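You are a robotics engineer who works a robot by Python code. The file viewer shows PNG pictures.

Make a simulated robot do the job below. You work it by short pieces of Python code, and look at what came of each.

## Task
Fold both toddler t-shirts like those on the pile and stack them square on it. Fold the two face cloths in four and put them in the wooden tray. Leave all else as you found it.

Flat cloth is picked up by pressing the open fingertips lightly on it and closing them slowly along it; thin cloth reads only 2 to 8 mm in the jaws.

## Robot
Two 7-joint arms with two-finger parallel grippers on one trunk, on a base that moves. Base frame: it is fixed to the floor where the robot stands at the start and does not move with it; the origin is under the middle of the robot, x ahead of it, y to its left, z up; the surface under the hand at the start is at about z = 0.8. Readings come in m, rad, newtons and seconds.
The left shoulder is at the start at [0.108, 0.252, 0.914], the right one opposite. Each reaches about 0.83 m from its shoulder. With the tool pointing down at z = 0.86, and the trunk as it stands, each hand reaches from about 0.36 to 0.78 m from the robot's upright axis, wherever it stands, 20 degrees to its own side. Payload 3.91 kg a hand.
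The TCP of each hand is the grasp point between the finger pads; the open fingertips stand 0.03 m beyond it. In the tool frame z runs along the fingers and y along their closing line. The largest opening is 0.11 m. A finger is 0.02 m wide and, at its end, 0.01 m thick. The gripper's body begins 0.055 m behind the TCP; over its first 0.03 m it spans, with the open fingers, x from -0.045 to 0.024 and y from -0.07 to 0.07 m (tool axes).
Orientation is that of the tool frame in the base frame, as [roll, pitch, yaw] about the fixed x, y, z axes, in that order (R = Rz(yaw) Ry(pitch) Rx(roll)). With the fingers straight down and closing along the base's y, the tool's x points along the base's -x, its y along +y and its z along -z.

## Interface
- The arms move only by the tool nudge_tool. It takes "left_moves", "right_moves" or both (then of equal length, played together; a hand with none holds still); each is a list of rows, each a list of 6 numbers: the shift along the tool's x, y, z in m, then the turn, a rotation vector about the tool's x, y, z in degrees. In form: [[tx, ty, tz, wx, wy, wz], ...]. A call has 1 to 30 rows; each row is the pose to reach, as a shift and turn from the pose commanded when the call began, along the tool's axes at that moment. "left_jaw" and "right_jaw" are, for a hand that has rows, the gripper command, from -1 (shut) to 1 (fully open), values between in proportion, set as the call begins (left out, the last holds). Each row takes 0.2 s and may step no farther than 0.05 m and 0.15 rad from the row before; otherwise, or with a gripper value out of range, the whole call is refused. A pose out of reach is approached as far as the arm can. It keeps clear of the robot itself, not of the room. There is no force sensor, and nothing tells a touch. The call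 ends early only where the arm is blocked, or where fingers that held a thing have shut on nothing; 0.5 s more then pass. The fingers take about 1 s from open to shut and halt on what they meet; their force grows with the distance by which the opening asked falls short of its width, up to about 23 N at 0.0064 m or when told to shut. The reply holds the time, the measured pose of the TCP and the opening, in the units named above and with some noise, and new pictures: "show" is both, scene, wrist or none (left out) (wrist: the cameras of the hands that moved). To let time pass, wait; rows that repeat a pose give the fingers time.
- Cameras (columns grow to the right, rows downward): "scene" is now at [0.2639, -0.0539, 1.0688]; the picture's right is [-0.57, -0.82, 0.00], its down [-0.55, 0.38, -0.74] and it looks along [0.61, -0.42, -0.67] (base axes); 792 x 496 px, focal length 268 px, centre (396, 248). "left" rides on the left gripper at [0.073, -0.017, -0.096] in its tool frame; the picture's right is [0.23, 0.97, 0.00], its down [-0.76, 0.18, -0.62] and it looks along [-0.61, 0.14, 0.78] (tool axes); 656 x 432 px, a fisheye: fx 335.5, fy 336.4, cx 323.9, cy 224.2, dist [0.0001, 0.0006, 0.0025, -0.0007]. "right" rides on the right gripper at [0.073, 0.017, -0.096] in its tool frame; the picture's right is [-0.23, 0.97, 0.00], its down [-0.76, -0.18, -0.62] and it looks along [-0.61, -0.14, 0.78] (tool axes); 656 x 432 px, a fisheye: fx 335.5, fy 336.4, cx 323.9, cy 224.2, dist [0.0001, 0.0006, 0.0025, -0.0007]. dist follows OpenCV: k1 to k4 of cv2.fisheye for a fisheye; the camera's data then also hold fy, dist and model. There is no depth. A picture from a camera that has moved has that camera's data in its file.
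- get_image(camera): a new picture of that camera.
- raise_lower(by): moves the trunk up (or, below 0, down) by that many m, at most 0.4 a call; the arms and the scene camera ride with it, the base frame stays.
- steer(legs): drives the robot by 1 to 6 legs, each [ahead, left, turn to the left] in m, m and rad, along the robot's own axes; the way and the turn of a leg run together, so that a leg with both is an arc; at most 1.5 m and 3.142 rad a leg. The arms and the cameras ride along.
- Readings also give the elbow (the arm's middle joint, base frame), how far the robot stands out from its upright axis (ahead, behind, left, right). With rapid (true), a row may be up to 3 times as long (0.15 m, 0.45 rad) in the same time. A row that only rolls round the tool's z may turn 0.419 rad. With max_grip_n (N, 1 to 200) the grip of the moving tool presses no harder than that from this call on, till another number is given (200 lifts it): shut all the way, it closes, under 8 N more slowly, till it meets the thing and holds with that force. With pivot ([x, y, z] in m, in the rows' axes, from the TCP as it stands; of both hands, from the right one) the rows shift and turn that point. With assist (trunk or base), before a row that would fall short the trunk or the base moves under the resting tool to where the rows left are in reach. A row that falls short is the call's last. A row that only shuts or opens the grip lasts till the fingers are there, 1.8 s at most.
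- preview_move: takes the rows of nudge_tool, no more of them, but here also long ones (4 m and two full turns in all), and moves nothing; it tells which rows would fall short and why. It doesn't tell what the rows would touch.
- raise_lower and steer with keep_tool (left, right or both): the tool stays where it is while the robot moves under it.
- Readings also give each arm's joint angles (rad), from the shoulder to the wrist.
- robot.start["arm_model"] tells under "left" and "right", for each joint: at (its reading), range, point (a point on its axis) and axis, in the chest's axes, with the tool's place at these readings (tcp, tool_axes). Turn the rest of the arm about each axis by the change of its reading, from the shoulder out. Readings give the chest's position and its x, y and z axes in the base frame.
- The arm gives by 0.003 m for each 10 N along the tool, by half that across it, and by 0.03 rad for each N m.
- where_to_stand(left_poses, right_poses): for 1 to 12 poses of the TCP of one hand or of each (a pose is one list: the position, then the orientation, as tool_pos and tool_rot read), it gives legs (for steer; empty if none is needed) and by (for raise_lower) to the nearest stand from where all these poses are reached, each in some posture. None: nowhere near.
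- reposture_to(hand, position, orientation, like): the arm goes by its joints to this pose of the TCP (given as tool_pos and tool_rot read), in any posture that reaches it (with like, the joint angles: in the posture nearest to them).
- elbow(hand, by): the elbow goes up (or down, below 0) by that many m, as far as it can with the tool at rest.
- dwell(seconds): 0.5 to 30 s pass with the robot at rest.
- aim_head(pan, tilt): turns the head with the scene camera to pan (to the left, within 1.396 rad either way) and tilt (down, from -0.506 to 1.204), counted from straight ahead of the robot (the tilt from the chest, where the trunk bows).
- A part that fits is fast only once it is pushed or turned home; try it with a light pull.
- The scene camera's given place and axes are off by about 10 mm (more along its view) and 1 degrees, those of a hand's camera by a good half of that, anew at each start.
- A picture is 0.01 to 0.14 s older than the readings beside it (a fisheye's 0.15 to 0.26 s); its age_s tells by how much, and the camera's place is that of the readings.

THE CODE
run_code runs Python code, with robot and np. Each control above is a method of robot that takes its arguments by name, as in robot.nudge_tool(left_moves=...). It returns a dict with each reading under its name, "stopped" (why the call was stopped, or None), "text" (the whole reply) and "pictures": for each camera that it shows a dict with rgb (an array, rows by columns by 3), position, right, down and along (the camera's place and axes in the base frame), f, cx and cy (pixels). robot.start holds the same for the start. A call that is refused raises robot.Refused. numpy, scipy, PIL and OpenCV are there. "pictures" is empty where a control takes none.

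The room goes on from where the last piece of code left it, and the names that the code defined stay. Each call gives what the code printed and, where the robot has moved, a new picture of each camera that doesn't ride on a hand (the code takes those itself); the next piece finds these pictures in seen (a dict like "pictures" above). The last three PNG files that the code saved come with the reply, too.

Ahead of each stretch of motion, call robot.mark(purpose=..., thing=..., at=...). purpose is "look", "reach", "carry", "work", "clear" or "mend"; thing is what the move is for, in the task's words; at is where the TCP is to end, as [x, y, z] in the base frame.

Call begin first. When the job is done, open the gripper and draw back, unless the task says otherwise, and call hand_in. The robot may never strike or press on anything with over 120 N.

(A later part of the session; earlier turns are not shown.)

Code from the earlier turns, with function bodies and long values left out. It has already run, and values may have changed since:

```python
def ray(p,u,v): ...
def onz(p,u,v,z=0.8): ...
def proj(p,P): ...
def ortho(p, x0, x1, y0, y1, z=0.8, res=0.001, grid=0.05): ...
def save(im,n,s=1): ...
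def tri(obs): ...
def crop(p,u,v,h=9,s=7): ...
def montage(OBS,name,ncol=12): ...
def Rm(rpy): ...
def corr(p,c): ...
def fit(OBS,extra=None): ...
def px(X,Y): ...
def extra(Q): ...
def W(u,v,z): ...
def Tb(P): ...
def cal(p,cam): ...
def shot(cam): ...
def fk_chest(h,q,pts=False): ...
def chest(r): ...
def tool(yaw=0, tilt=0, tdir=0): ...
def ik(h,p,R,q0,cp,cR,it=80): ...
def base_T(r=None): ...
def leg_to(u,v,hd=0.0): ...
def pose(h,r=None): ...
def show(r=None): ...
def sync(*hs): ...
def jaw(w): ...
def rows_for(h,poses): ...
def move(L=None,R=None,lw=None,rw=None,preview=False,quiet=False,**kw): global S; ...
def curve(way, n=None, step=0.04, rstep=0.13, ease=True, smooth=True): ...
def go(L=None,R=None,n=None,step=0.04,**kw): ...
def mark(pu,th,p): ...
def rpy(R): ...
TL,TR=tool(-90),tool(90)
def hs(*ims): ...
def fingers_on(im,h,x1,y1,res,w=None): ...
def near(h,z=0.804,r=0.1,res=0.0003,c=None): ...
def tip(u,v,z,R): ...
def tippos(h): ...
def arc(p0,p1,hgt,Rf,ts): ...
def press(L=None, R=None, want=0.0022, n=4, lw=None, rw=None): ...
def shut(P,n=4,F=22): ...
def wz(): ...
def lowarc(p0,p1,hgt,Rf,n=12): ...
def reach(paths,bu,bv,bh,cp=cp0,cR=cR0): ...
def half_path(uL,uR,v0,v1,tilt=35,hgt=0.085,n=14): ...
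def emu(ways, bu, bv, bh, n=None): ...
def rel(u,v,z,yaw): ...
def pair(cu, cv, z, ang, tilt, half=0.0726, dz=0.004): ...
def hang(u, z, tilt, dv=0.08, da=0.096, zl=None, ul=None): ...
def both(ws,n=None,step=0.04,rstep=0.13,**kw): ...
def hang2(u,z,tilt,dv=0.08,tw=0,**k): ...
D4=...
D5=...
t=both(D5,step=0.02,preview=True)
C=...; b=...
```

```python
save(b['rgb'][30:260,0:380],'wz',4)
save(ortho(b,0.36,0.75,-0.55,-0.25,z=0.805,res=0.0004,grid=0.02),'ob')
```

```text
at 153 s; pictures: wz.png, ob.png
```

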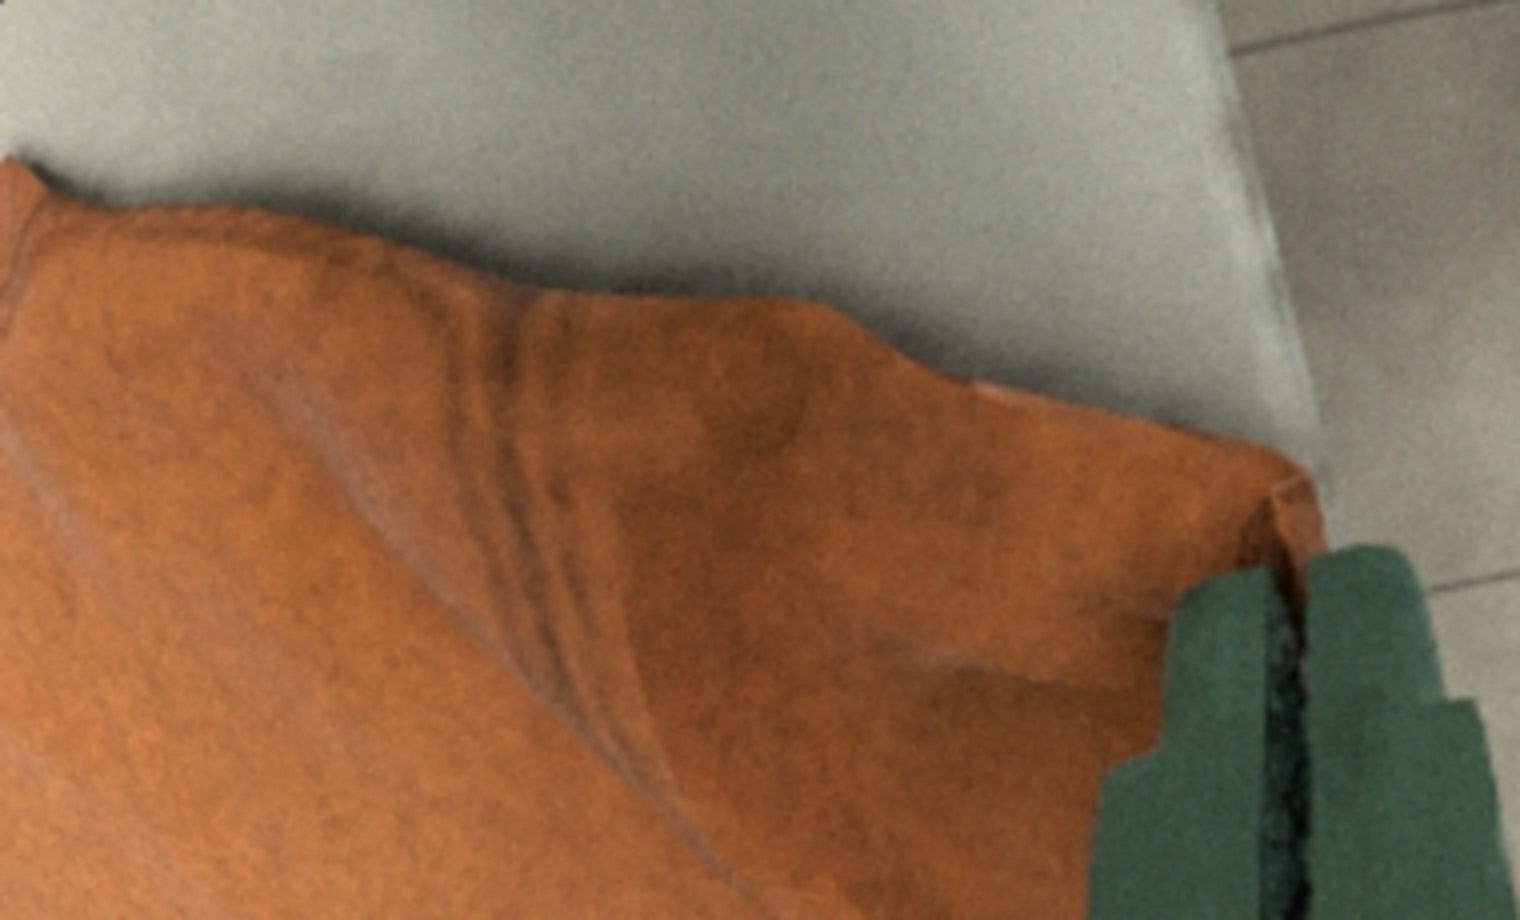

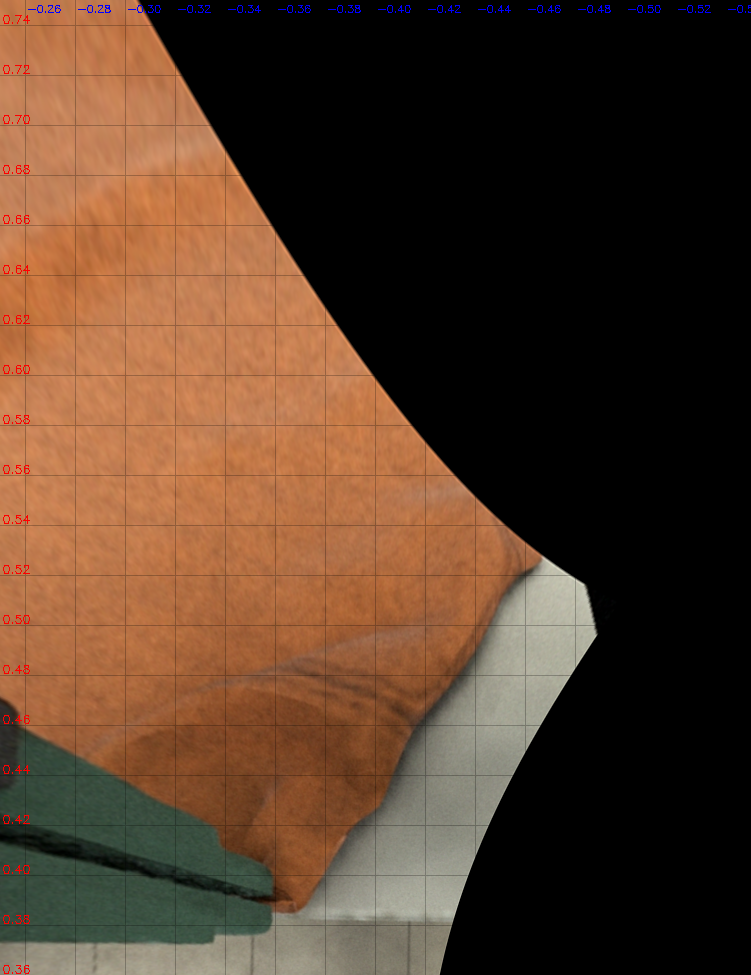

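```python
AL=lowarc((0.478,-0.035,0.812),(0.566,-0.043,0.816),0.014,lambda t:tool(-90-5*t,-4+39*t,180-5),13)
AR=lowarc((0.388,-0.356,0.818),(0.632,-0.371,0.824),0.066,lambda t:tool(90-5*t,2+28*t,180-5),13)
t=move(L=AL,R=AR,preview=True)
if 'every row' in t:
    mark('work','orange toddler t-shirt',AR[-1][0])
    move(L=AL,R=AR)
    a,b=wz()
    C=shot('scene'); save(C['rgb'][170:400,220:590],'s2',3.8)
    save(ortho(C,0.42,0.9,-0.55,0.02,z=0.805,res=0.0005,grid=0.02),'oc')
```

```text
PREVIEW every row is in reach
t 155.7 stopped None base [ 0.05   -0.233   0.0012] out [0.75, 0.31, 0.43, 0.34] chest 1.0733
  left [ 0.5826 -0.0448  0.8405] z [-0.571  0.052 -0.819] x [0.09  0.996 0.   ] w 0.0035 q [ 2.13  0.4  -1.79  1.13  2.03 -1.86 -0.92] elb [0.45 0.12 1.05]
  right [ 0.6475 -0.3727  0.8494] z [-0.501  0.045 -0.864] x [-0.087 -0.996 -0.002] w 0.0023 q [ 2.05  0.16 -1.57  0.68  1.84 -1.93 -0.92] elb [ 0.46 -0.51  1.04]
  err {'left': [-0.6, -0.3, -0.1], 'right': [0.5, -0.4, -0.6]}
at 156 s; pictures: scene, w.png, s2.png, oc.png
```

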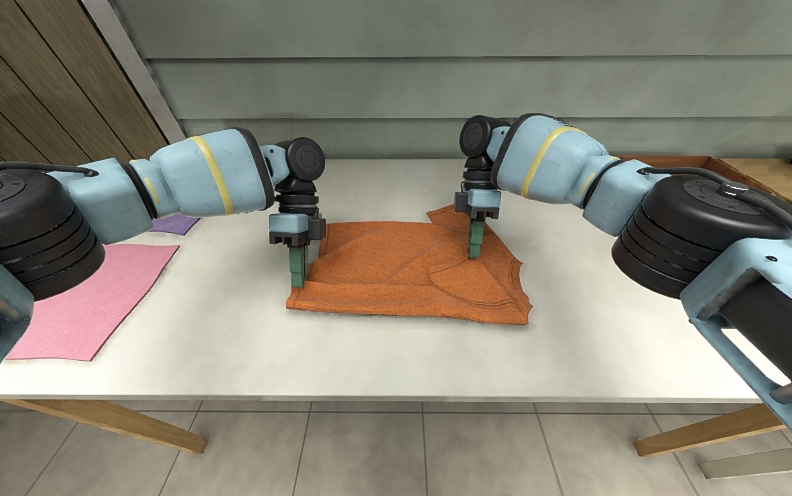

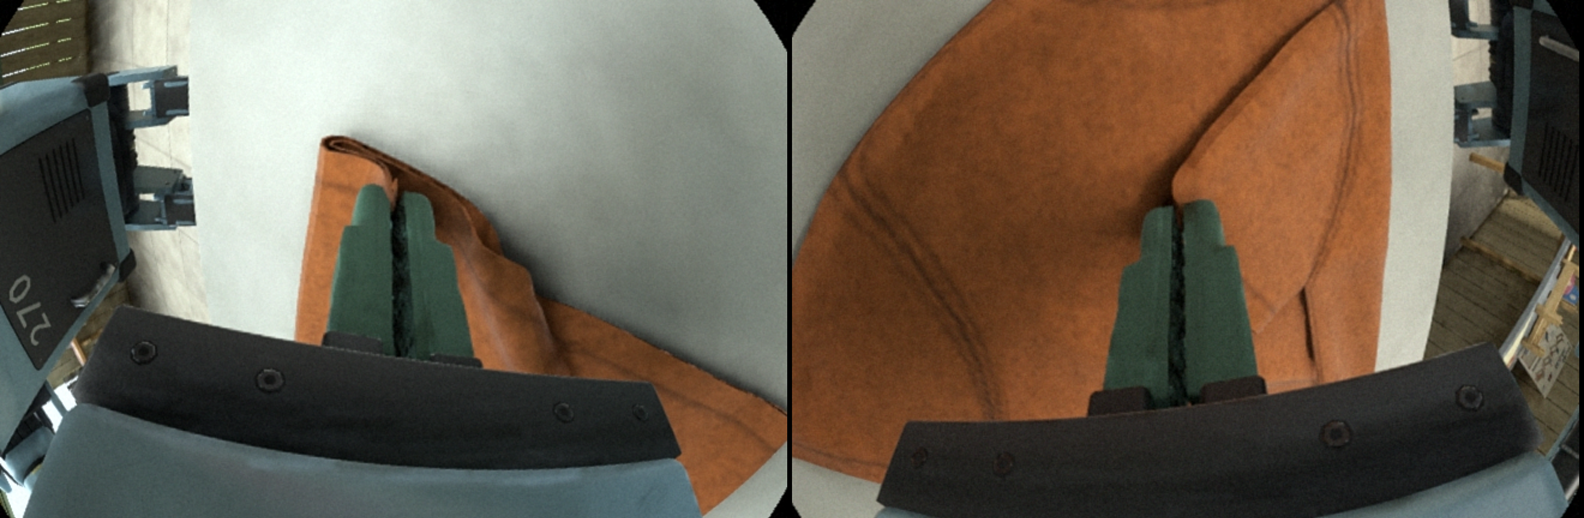

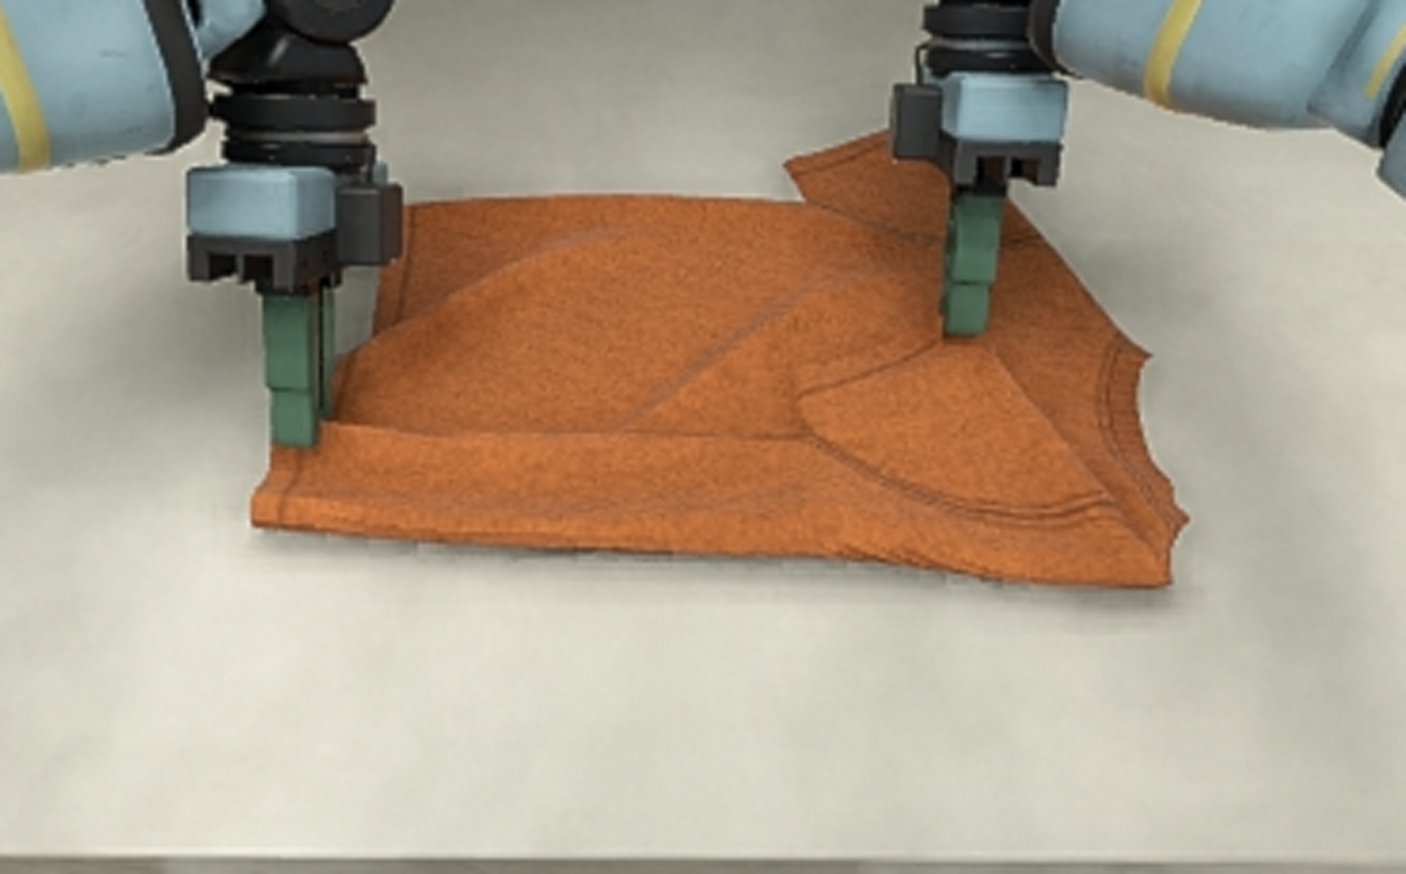

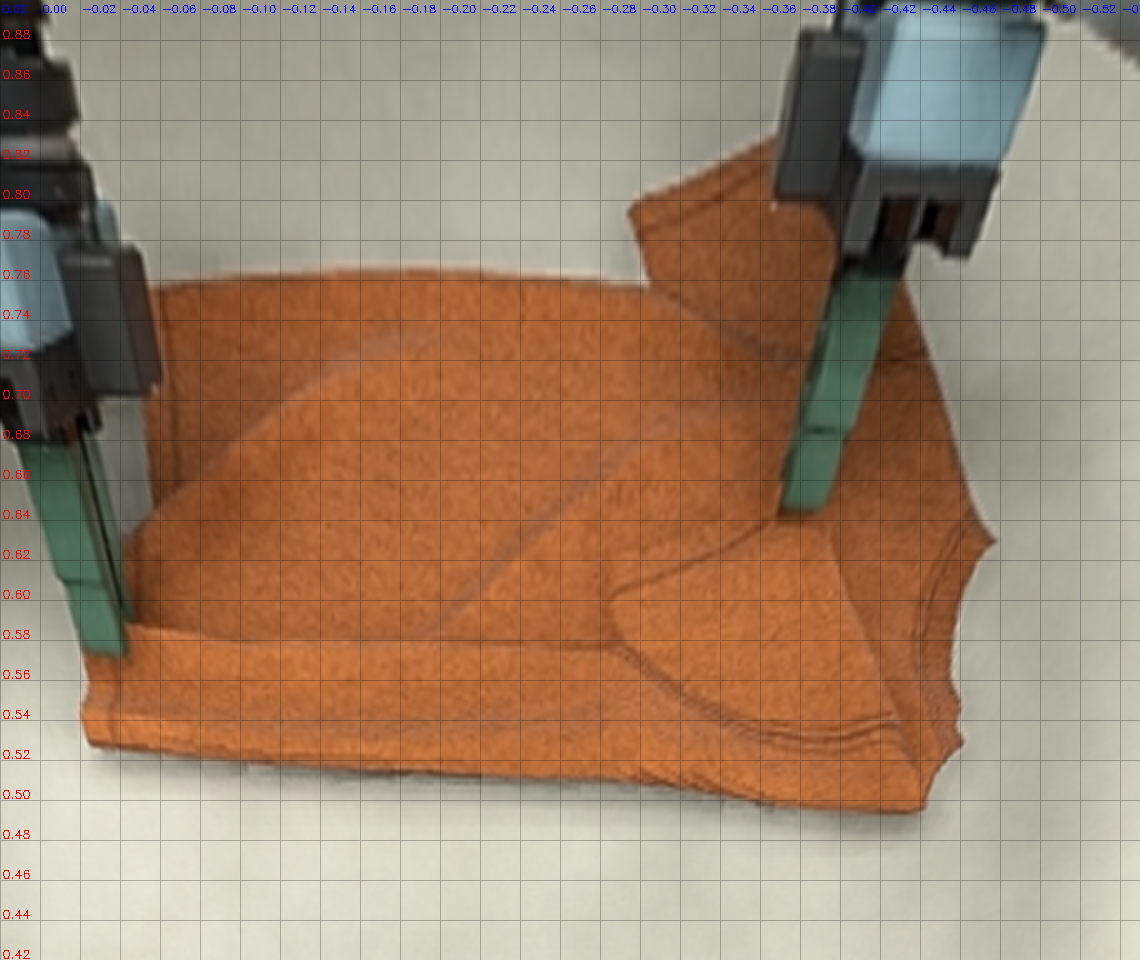

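```python
go(L=[tip(0.570,-0.043,0.816,tool(-95,35,175))],R=[tip(0.642,-0.370,0.824,tool(85,29,175))],n=2,quiet=True)
mark('clear','orange toddler t-shirt',(0.70,-0.38,0.91))
def relu(u,v,z,yaw,tilts,tdir,sg=1):
    d=np.array([np.cos(np.radians(tdir)),np.sin(np.radians(tdir))])*-1
    return [tip(u+d[0]*s,v+d[1]*s,z+e,tool(yaw,t,tdir)) for (s,e),t in zip(((0.003,0.004),(0.010,0.007),(0.023,0.011),(0.042,0.021),(0.058,0.04),(0.07,0.06)),tilts)]
LW=relu(0.570,-0.043,0.816,-95,(35,33,29,23,16,9),175); RW=relu(0.642,-0.370,0.824,85,(28,26,23,17,10,4),175)
t=move(L=LW,R=RW,preview=True)
if 'every row' in t:
    move(L=LW,R=RW,lw=0.036,rw=0.036)
    mark('reach','orange toddler t-shirt',(0.825,-0.39,0.85))
    S=robot.steer(legs=[leg_to(0.15,-0.225,0)]); sync(); show()
    a,b=wz()
    C=shot('scene'); save(ortho(C,0.46,0.9,-0.55,0.02,z=0.805,res=0.0005,grid=0.02),'oc')
    save(hs(ortho(a,0.5,0.9,-0.2,0.03,z=0.805,res=0.0005,grid=0.02),ortho(b,0.5,0.9,-0.52,-0.25,z=0.805,res=0.0005,grid=0.02)),'wo')
```

```text
err {'left': [-0.2, 0.5, 0.3], 'right': [0.2, 0.2, -0.1]}
PREVIEW every row is in reach
t 158.6 stopped None base [ 0.0501 -0.233   0.0012] out [0.73, 0.31, 0.45, 0.37] chest 1.0734
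  left [ 0.6452 -0.0491  0.9055] z [-0.154  0.014 -0.988] x [ 0.089  0.996 -0.   ] w 0.0354 q [ 2.3   0.46 -1.76  1.26  1.85 -1.62 -0.88] elb [0.44 0.14 1.11]
  right [ 0.7142 -0.3757  0.9132] z [-0.071  0.005 -0.997] x [-0.091 -0.996  0.002] w 0.0363 q [ 2.22  0.23 -1.62  0.84  1.7  -1.66 -0.86] elb [ 0.46 -0.53  1.09]
  err {'left': [0.8, 0.5, -0.1], 'right': [0.4, 0.6, -0.7]}
t 160.3 stopped None base [ 0.1542 -0.225  -0.0008] out [0.73, 0.31, 0.45, 0.37] chest 1.0735
  left [ 0.7437 -0.0445  0.9063] z [-0.156  0.015 -0.988] x [0.093 0.996 0.   ] w 0.0354 q [ 2.3   0.46 -1.76  1.26  1.85 -1.62 -0.88] elb [0.54 0.15 1.11]
  right [ 0.8116 -0.3716  0.9141] z [-0.072  0.005 -0.997] x [-0.098 -0.995  0.002] w 0.0363 q [ 2.22  0.23 -1.62  0.84  1.7  -1.66 -0.86] elb [ 0.56 -0.52  1.09]
at 160 s; pictures: scene, w.png, oc.png, wo.png
```

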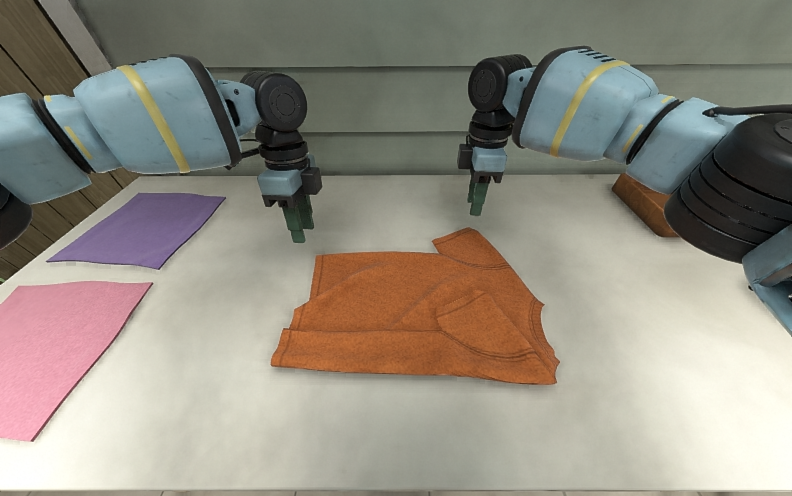

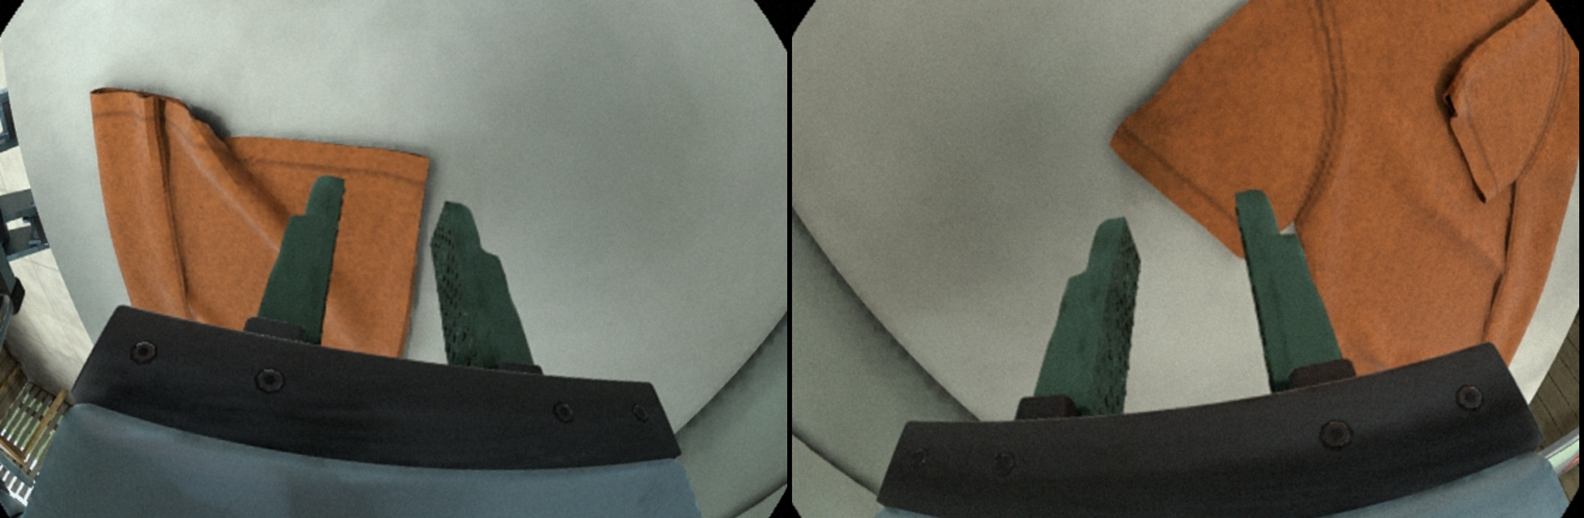

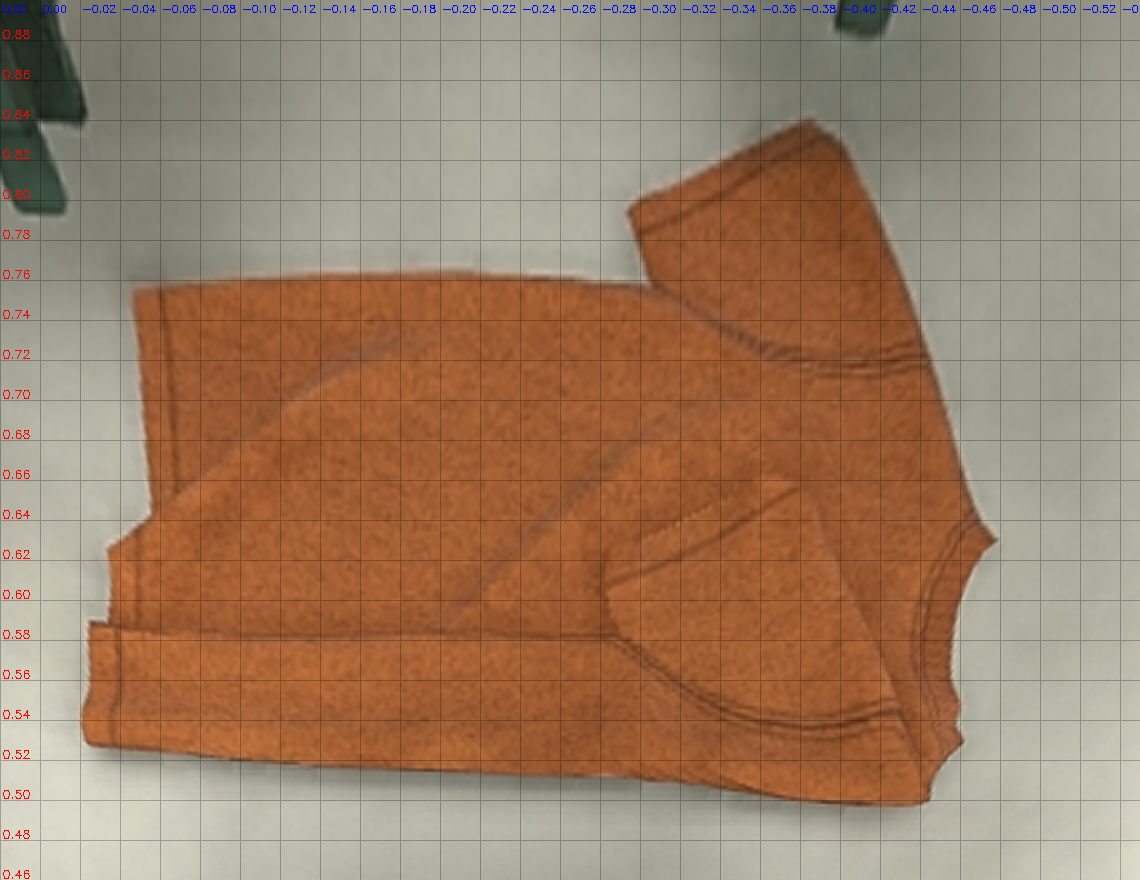

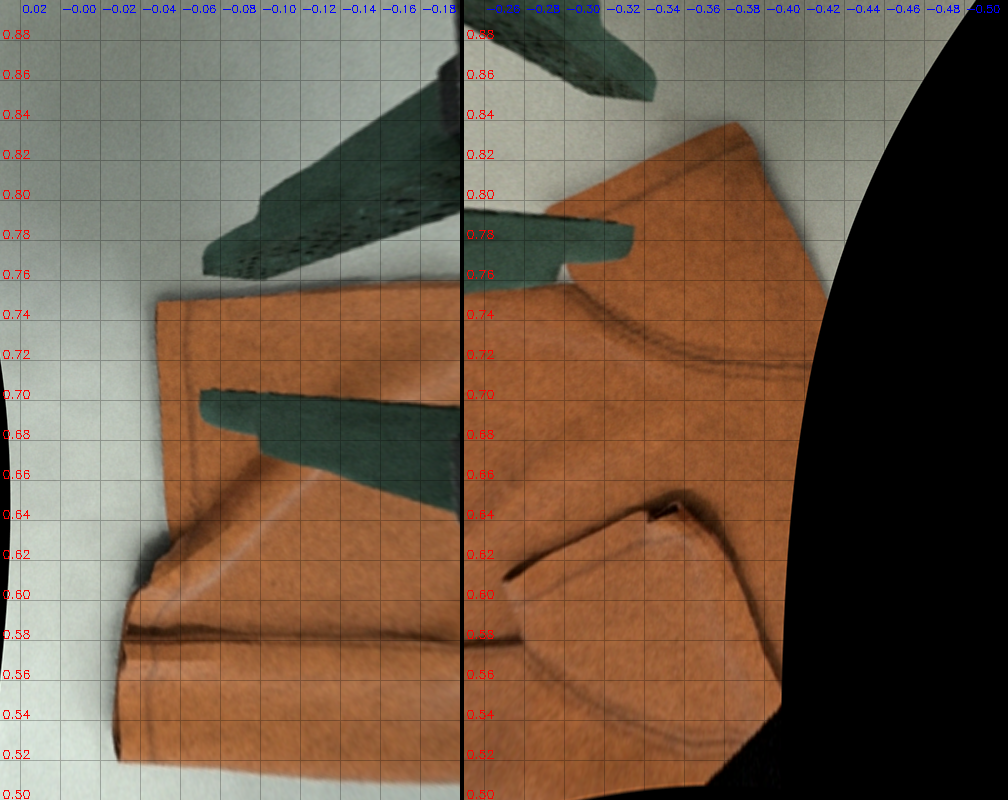

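```python
TR5=tool(85)
go(L=[((0.742,-0.064,0.85),TL)],R=[((0.826,-0.386,0.853),TR5)],lw=0.032,rw=0.032,quiet=True)
a=shot('left'); b=shot('right'); save(hs(near('left',c=a),near('right',c=b)),'wo')
```

```text
err {'left': [0.7, 0.4, -0.6], 'right': [0.2, -0.5, -1.0]}
at 161 s; pictures: scene, wo.png
```

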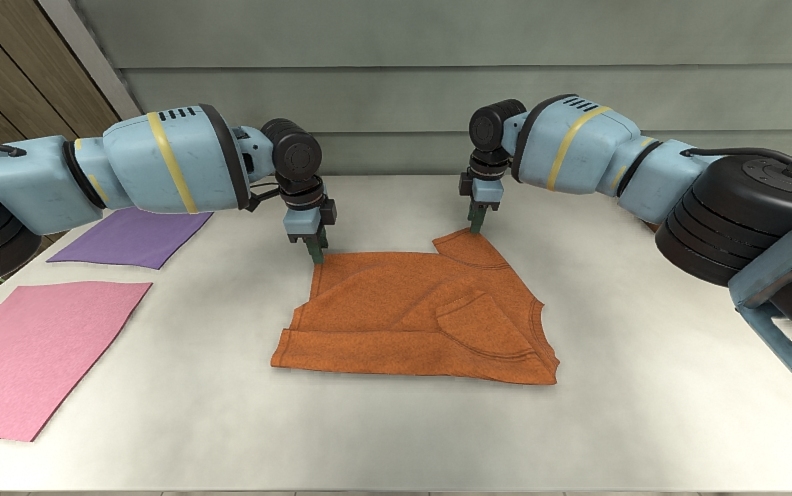

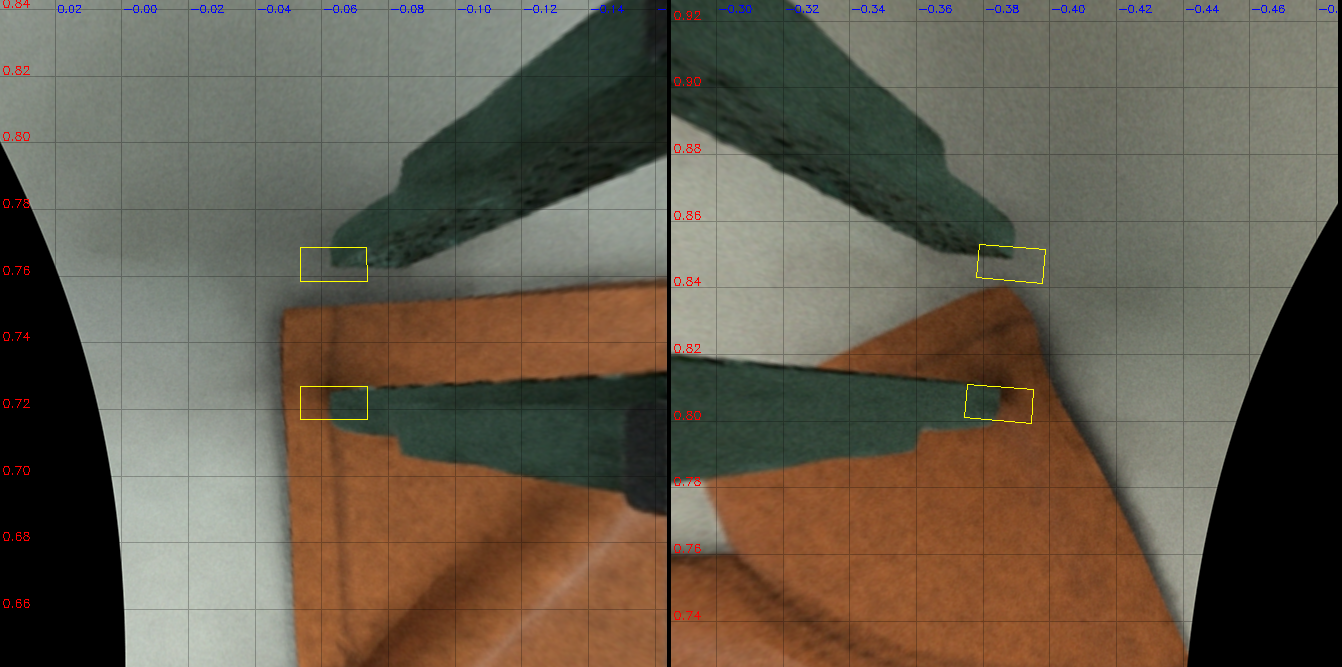

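```python
P=press(L=((0.739,-0.065,0.827),TL),R=((0.826,-0.384,0.8305),TR5))
shut(P)
mark('work','orange toddler t-shirt',(0.77,-0.06,0.835))
go(L=[tip(0.770,-0.058,0.805,tool(-93))],R=[tip(0.828,-0.384,0.808,TR5)],n=4)
a,b=wz()
C=shot('scene'); save(ortho(C,0.46,0.9,-0.55,0.02,z=0.805,res=0.0005,grid=0.02),'oc')
```

```text
err {'left': [0.7, 0.1, 2.4], 'right': [0.1, 0.1, 2.4]}
contact z {'left': np.float64(0.8294), 'right': np.float64(0.8329)}
t 164.0 stopped None base [ 0.1545 -0.225  -0.0008] out [0.73, 0.31, 0.46, 0.37] chest 1.0748
  left [ 0.739  -0.0654  0.8295] z [ 0.004  0.    -1.   ] x [-0.  1.  0.] w 0.0025 q [ 2.2   0.49 -1.82  1.44  1.66 -1.36 -0.64] elb [0.54 0.16 1.08]
  right [ 0.8255 -0.3831  0.833 ] z [-0.002  0.    -1.   ] x [-0.084 -0.996  0.   ] w 0.0025 q [ 2.09  0.25 -1.64  0.84  1.59 -1.49 -0.89] elb [ 0.56 -0.53  1.05]
  err {'left': [-0.0, -0.4, 2.3], 'right': [-0.5, 0.9, 2.3]}
t 165.8 stopped None base [ 0.1545 -0.225  -0.0008] out [0.74, 0.31, 0.44, 0.37] chest 1.0748
  left [ 0.7703 -0.0582  0.8353] z [-0.001 -0.002 -1.   ] x [ 0.049  0.999 -0.002] w 0.0025 q [ 2.19  0.44 -1.8   1.27  1.68 -1.4  -0.8 ] elb [0.54 0.14 1.08]
  right [ 0.8278 -0.3844  0.8374] z [-0.001 -0.002 -1.   ] x [-0.084 -0.996  0.002] w 0.0025 q [ 2.1   0.25 -1.63  0.84  1.59 -1.5  -0.9 ] elb [ 0.56 -0.53  1.05]
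  err {'left': [0.3, -0.2, 0.3], 'right': [-0.2, -0.4, -0.6]}
at 166 s; pictures: scene, w.png, oc.png
```

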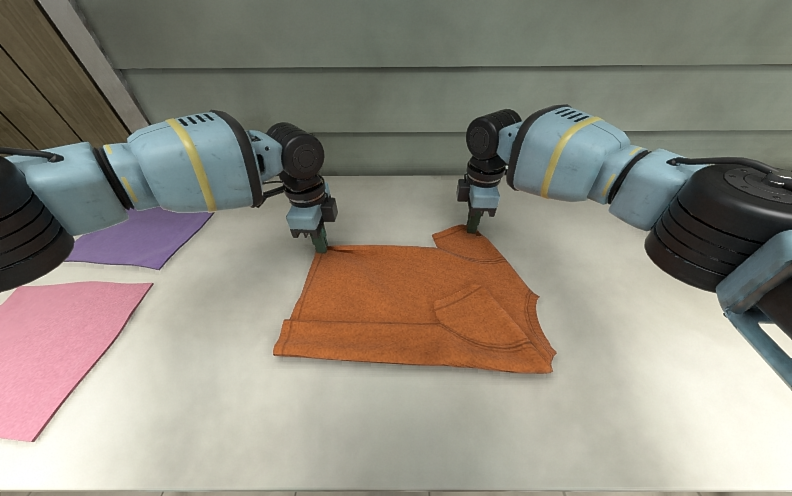

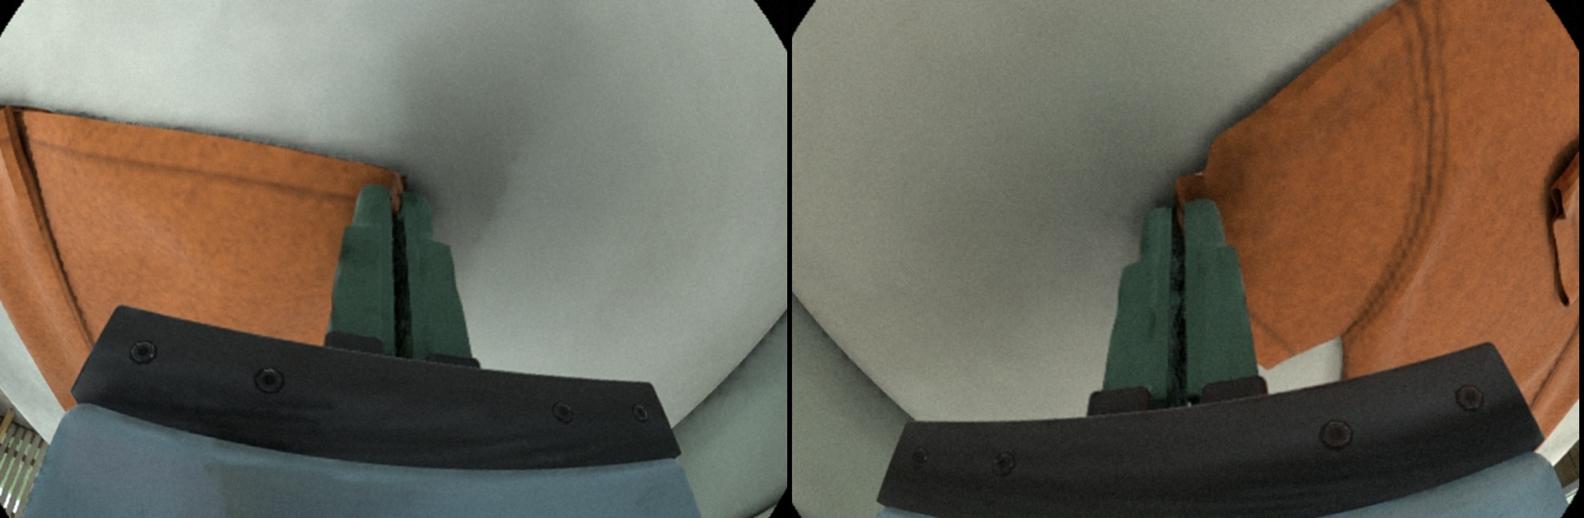

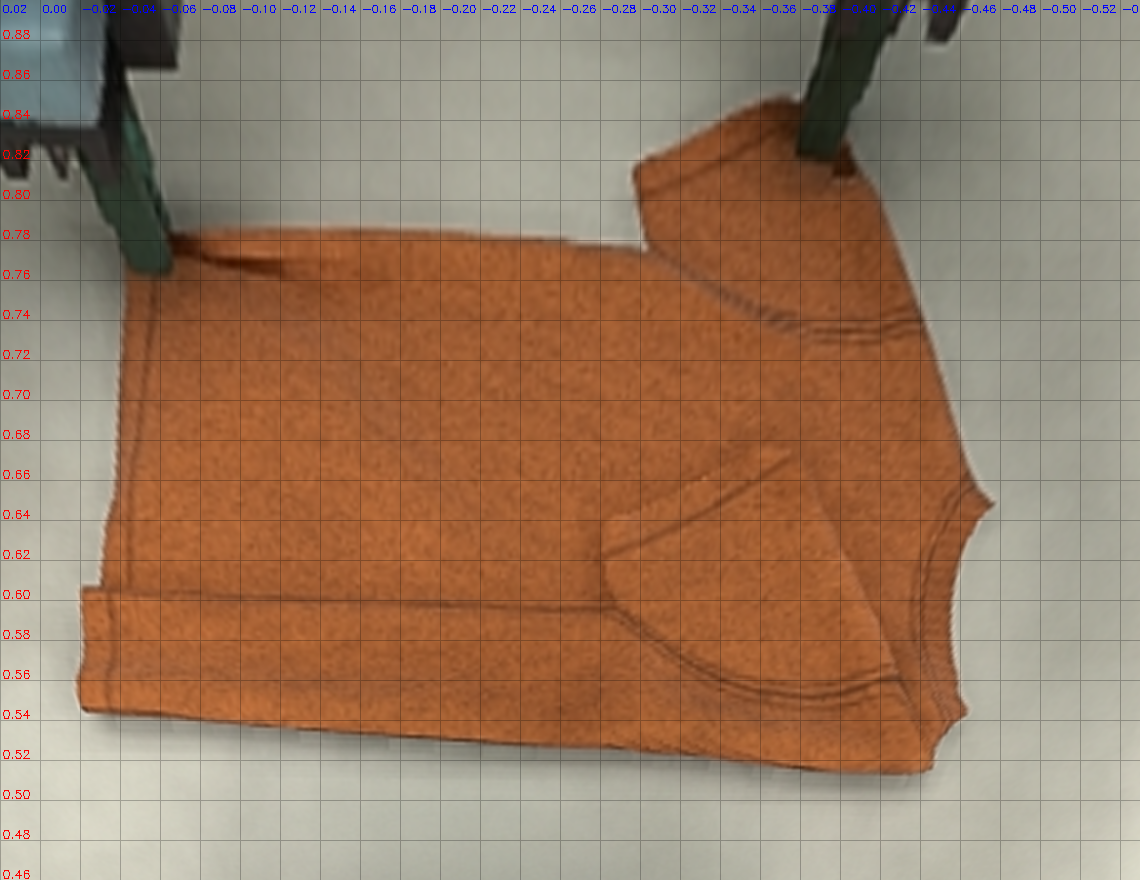

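```python
AL=lowarc((0.770,-0.058,0.805),(0.660,-0.048,0.817),0.022,lambda t:tool(-93-2*t,35*t,-5),13)
AR=lowarc((0.828,-0.384,0.808),(0.546,-0.362,0.830),0.062,lambda t:tool(85,20*t,-5),13)
t=move(L=AL,R=AR,preview=True)
if 'every row' in t:
    mark('work','orange toddler t-shirt',AR[-1][0])
    move(L=AL,R=AR)
    a,b=wz()
    C=shot('scene'); save(ortho(C,0.46,0.8,-0.55,0.02,z=0.809,res=0.0005,grid=0.02),'oc')
    save(hs(ortho(a,0.5,0.8,-0.2,0.03,z=0.807,res=0.0005,grid=0.02),ortho(b,0.47,0.77,-0.52,-0.25,z=0.809,res=0.0005,grid=0.02)),'wo')
```

```text
PREVIEW every row is in reach
t 168.8 stopped None base [ 0.1545 -0.225  -0.0008] out [0.52, 0.31, 0.55, 0.5] chest 1.073
  left [ 0.6434 -0.046   0.8413] z [ 0.57  -0.049 -0.82 ] x [ 0.083  0.997 -0.001] w 0.0025 q [ 2.26  0.83 -1.94  2.29  0.81 -1.24 -0.  ] elb [0.47 0.25 1.08]
  right [ 0.5354 -0.3623  0.8579] z [ 0.337 -0.032 -0.941] x [-0.089 -0.996  0.002] w 0.0025 q [ 2.22  0.67 -1.76  2.45  1.18 -1.54  0.33] elb [ 0.51 -0.66  1.08]
  err {'left': [0.6, 0.5, -0.3], 'right': [-0.3, -1.2, -0.3]}
at 169 s; pictures: scene, w.png, oc.png, wo.png
```

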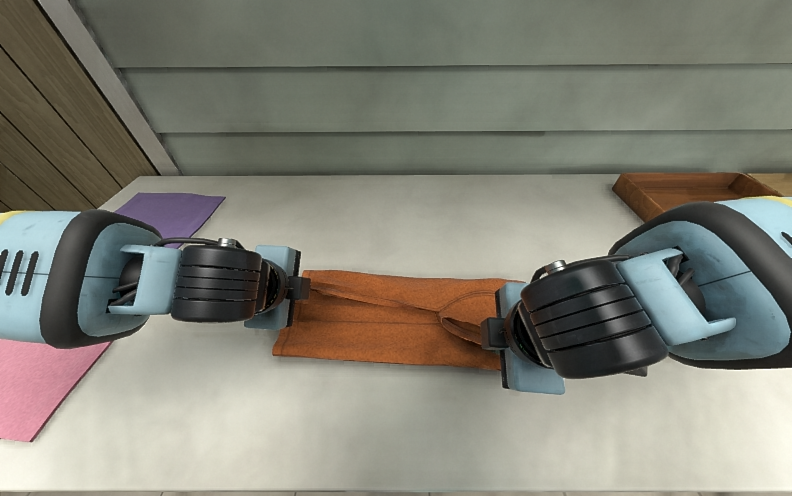

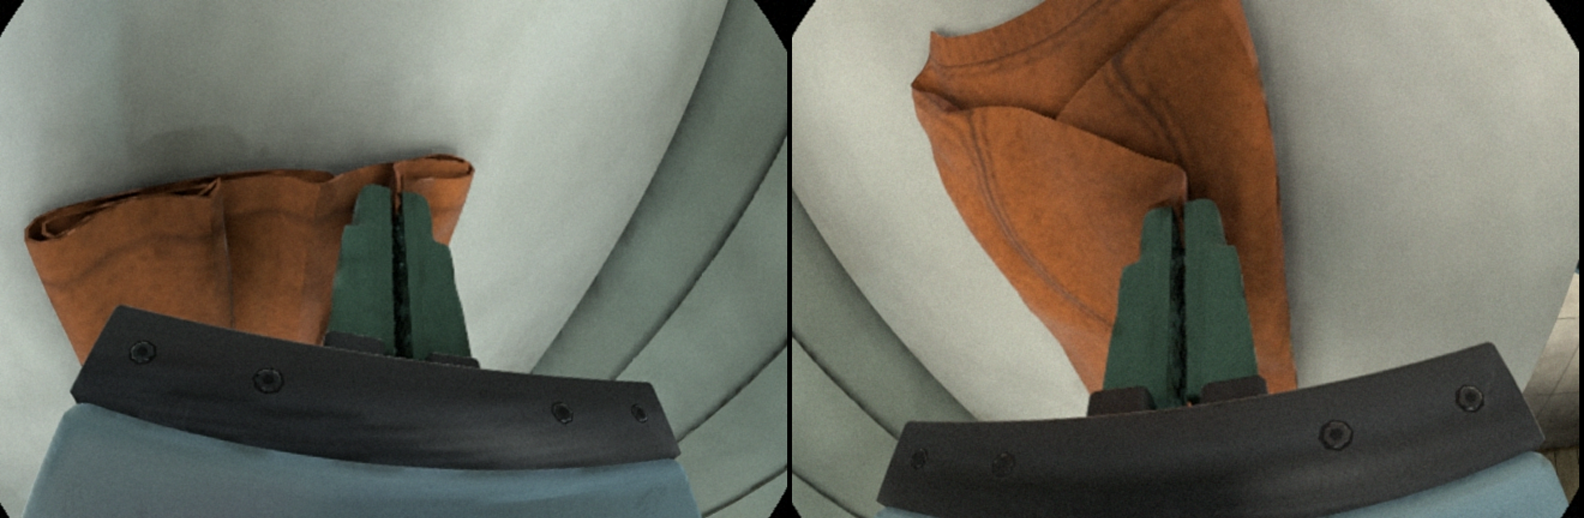

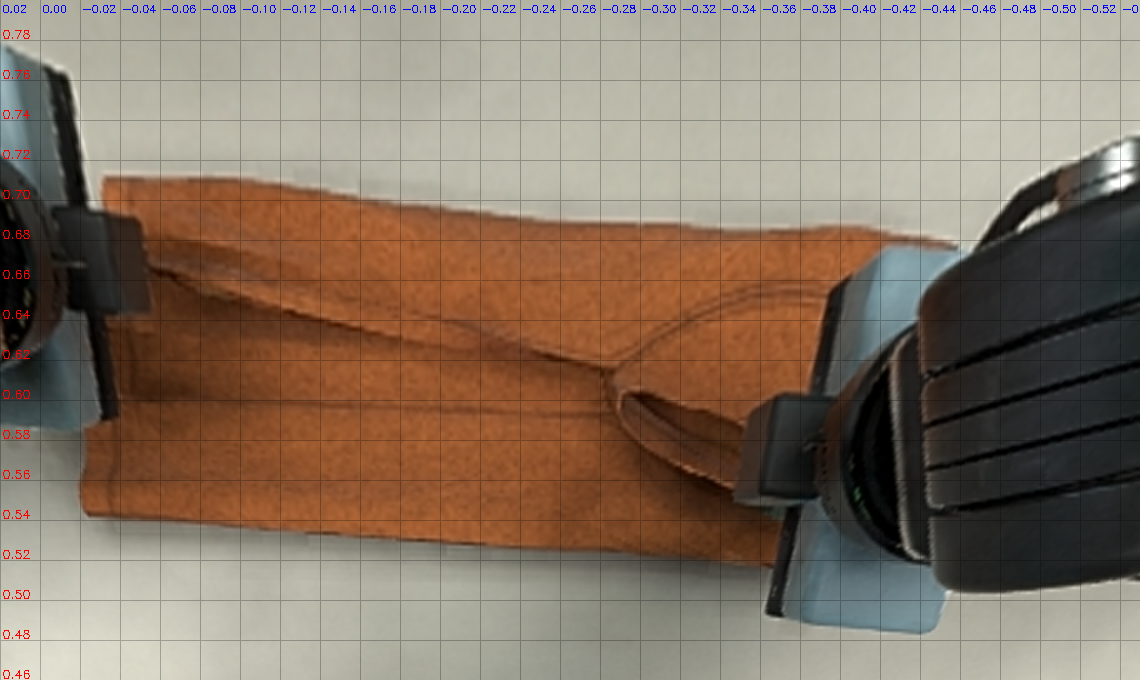

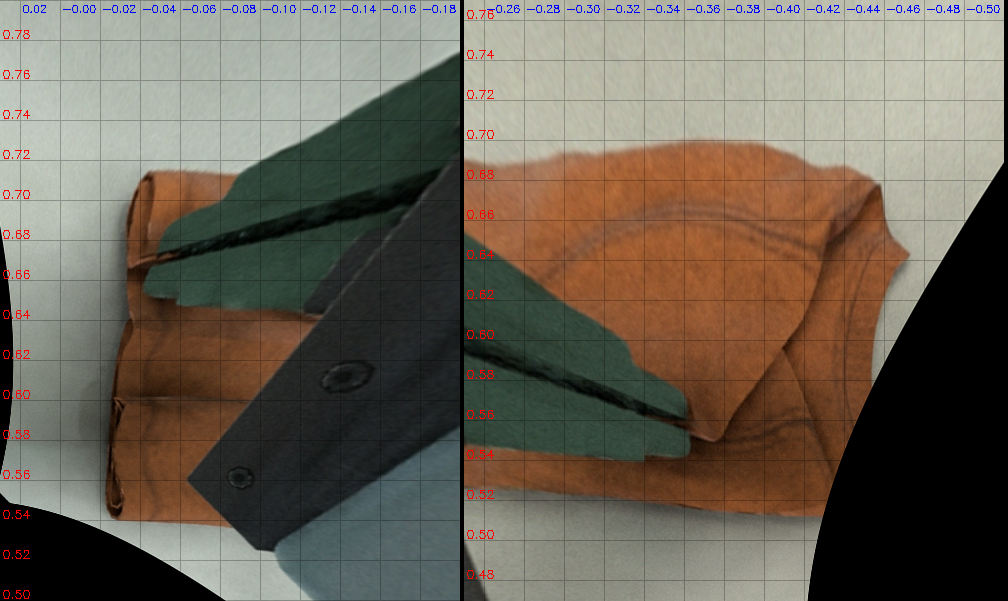

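```python
mark('clear','orange toddler t-shirt',(0.53,-0.33,0.92))
LW=relu(0.660,-0.048,0.817,-95,(35,33,29,23,16,9),-5)
RW=[tip(0.544,-0.362,0.833,tool(85,19,-5)),tip(0.540,-0.361,0.836,tool(85,17,-5)),tip(0.532,-0.361,0.841,tool(85,13,-5)),tip(0.524,-0.36,0.853,tool(85,8,-5)),tip(0.524,-0.355,0.873,tool(88,3,-5)),tip(0.54,-0.34,0.895,tool(93,0,-5))]
t=move(L=LW,R=RW,preview=True)
if 'every row' in t:
    move(L=LW,R=RW,lw=0.036,rw=0.036)
    mark('reach','orange toddler t-shirt',(0.56,-0.035,0.855))
    S=robot.steer(legs=[leg_to(0.16,-0.115,0)]); sync(); show()
    C=shot('scene'); save(ortho(C,0.46,0.8,-0.55,0.02,z=0.809,res=0.0005,grid=0.02),'oc')
    a,b=wz()
```

```text
PREVIEW every row is in reach
t 170.8 stopped None base [ 0.1545 -0.225  -0.0008] out [0.48, 0.31, 0.55, 0.48] chest 1.0738
  left [ 0.5863 -0.0414  0.9061] z [ 0.157 -0.012 -0.988] x [0.088 0.996 0.002] w 0.0354 q [ 2.44  0.83 -1.81  2.23  1.57 -1.4  -0.27] elb [0.46 0.25 1.13]
  right [ 0.5399 -0.3407  0.9246] z [-0.004 -0.    -1.   ] x [ 0.057 -0.998 -0.   ] w 0.0366 q [ 2.3   0.62 -1.58  2.2   1.74 -1.57 -0.06] elb [ 0.51 -0.65  1.11]
  err {'left': [0.7, 0.1, -0.5], 'right': [-0.1, -0.7, -0.4]}
t 172.7 stopped None base [ 0.1565 -0.1149 -0.0038] out [0.48, 0.31, 0.55, 0.48] chest 1.0737
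  left [0.5916 0.0698 0.9061] z [ 0.157 -0.012 -0.988] x [0.087 0.996 0.002] w 0.0354 q [ 2.44  0.83 -1.81  2.23  1.57 -1.4  -0.27] elb [0.47 0.36 1.13]
  right [ 0.5454 -0.2295  0.9248] z [ 0.001  0.    -1.   ] x [ 0.056 -0.998  0.   ] w 0.0366 q [ 2.3   0.62 -1.58  2.2   1.74 -1.56 -0.06] elb [ 0.52 -0.54  1.11]
at 173 s; pictures: scene, oc.png, w.png
```

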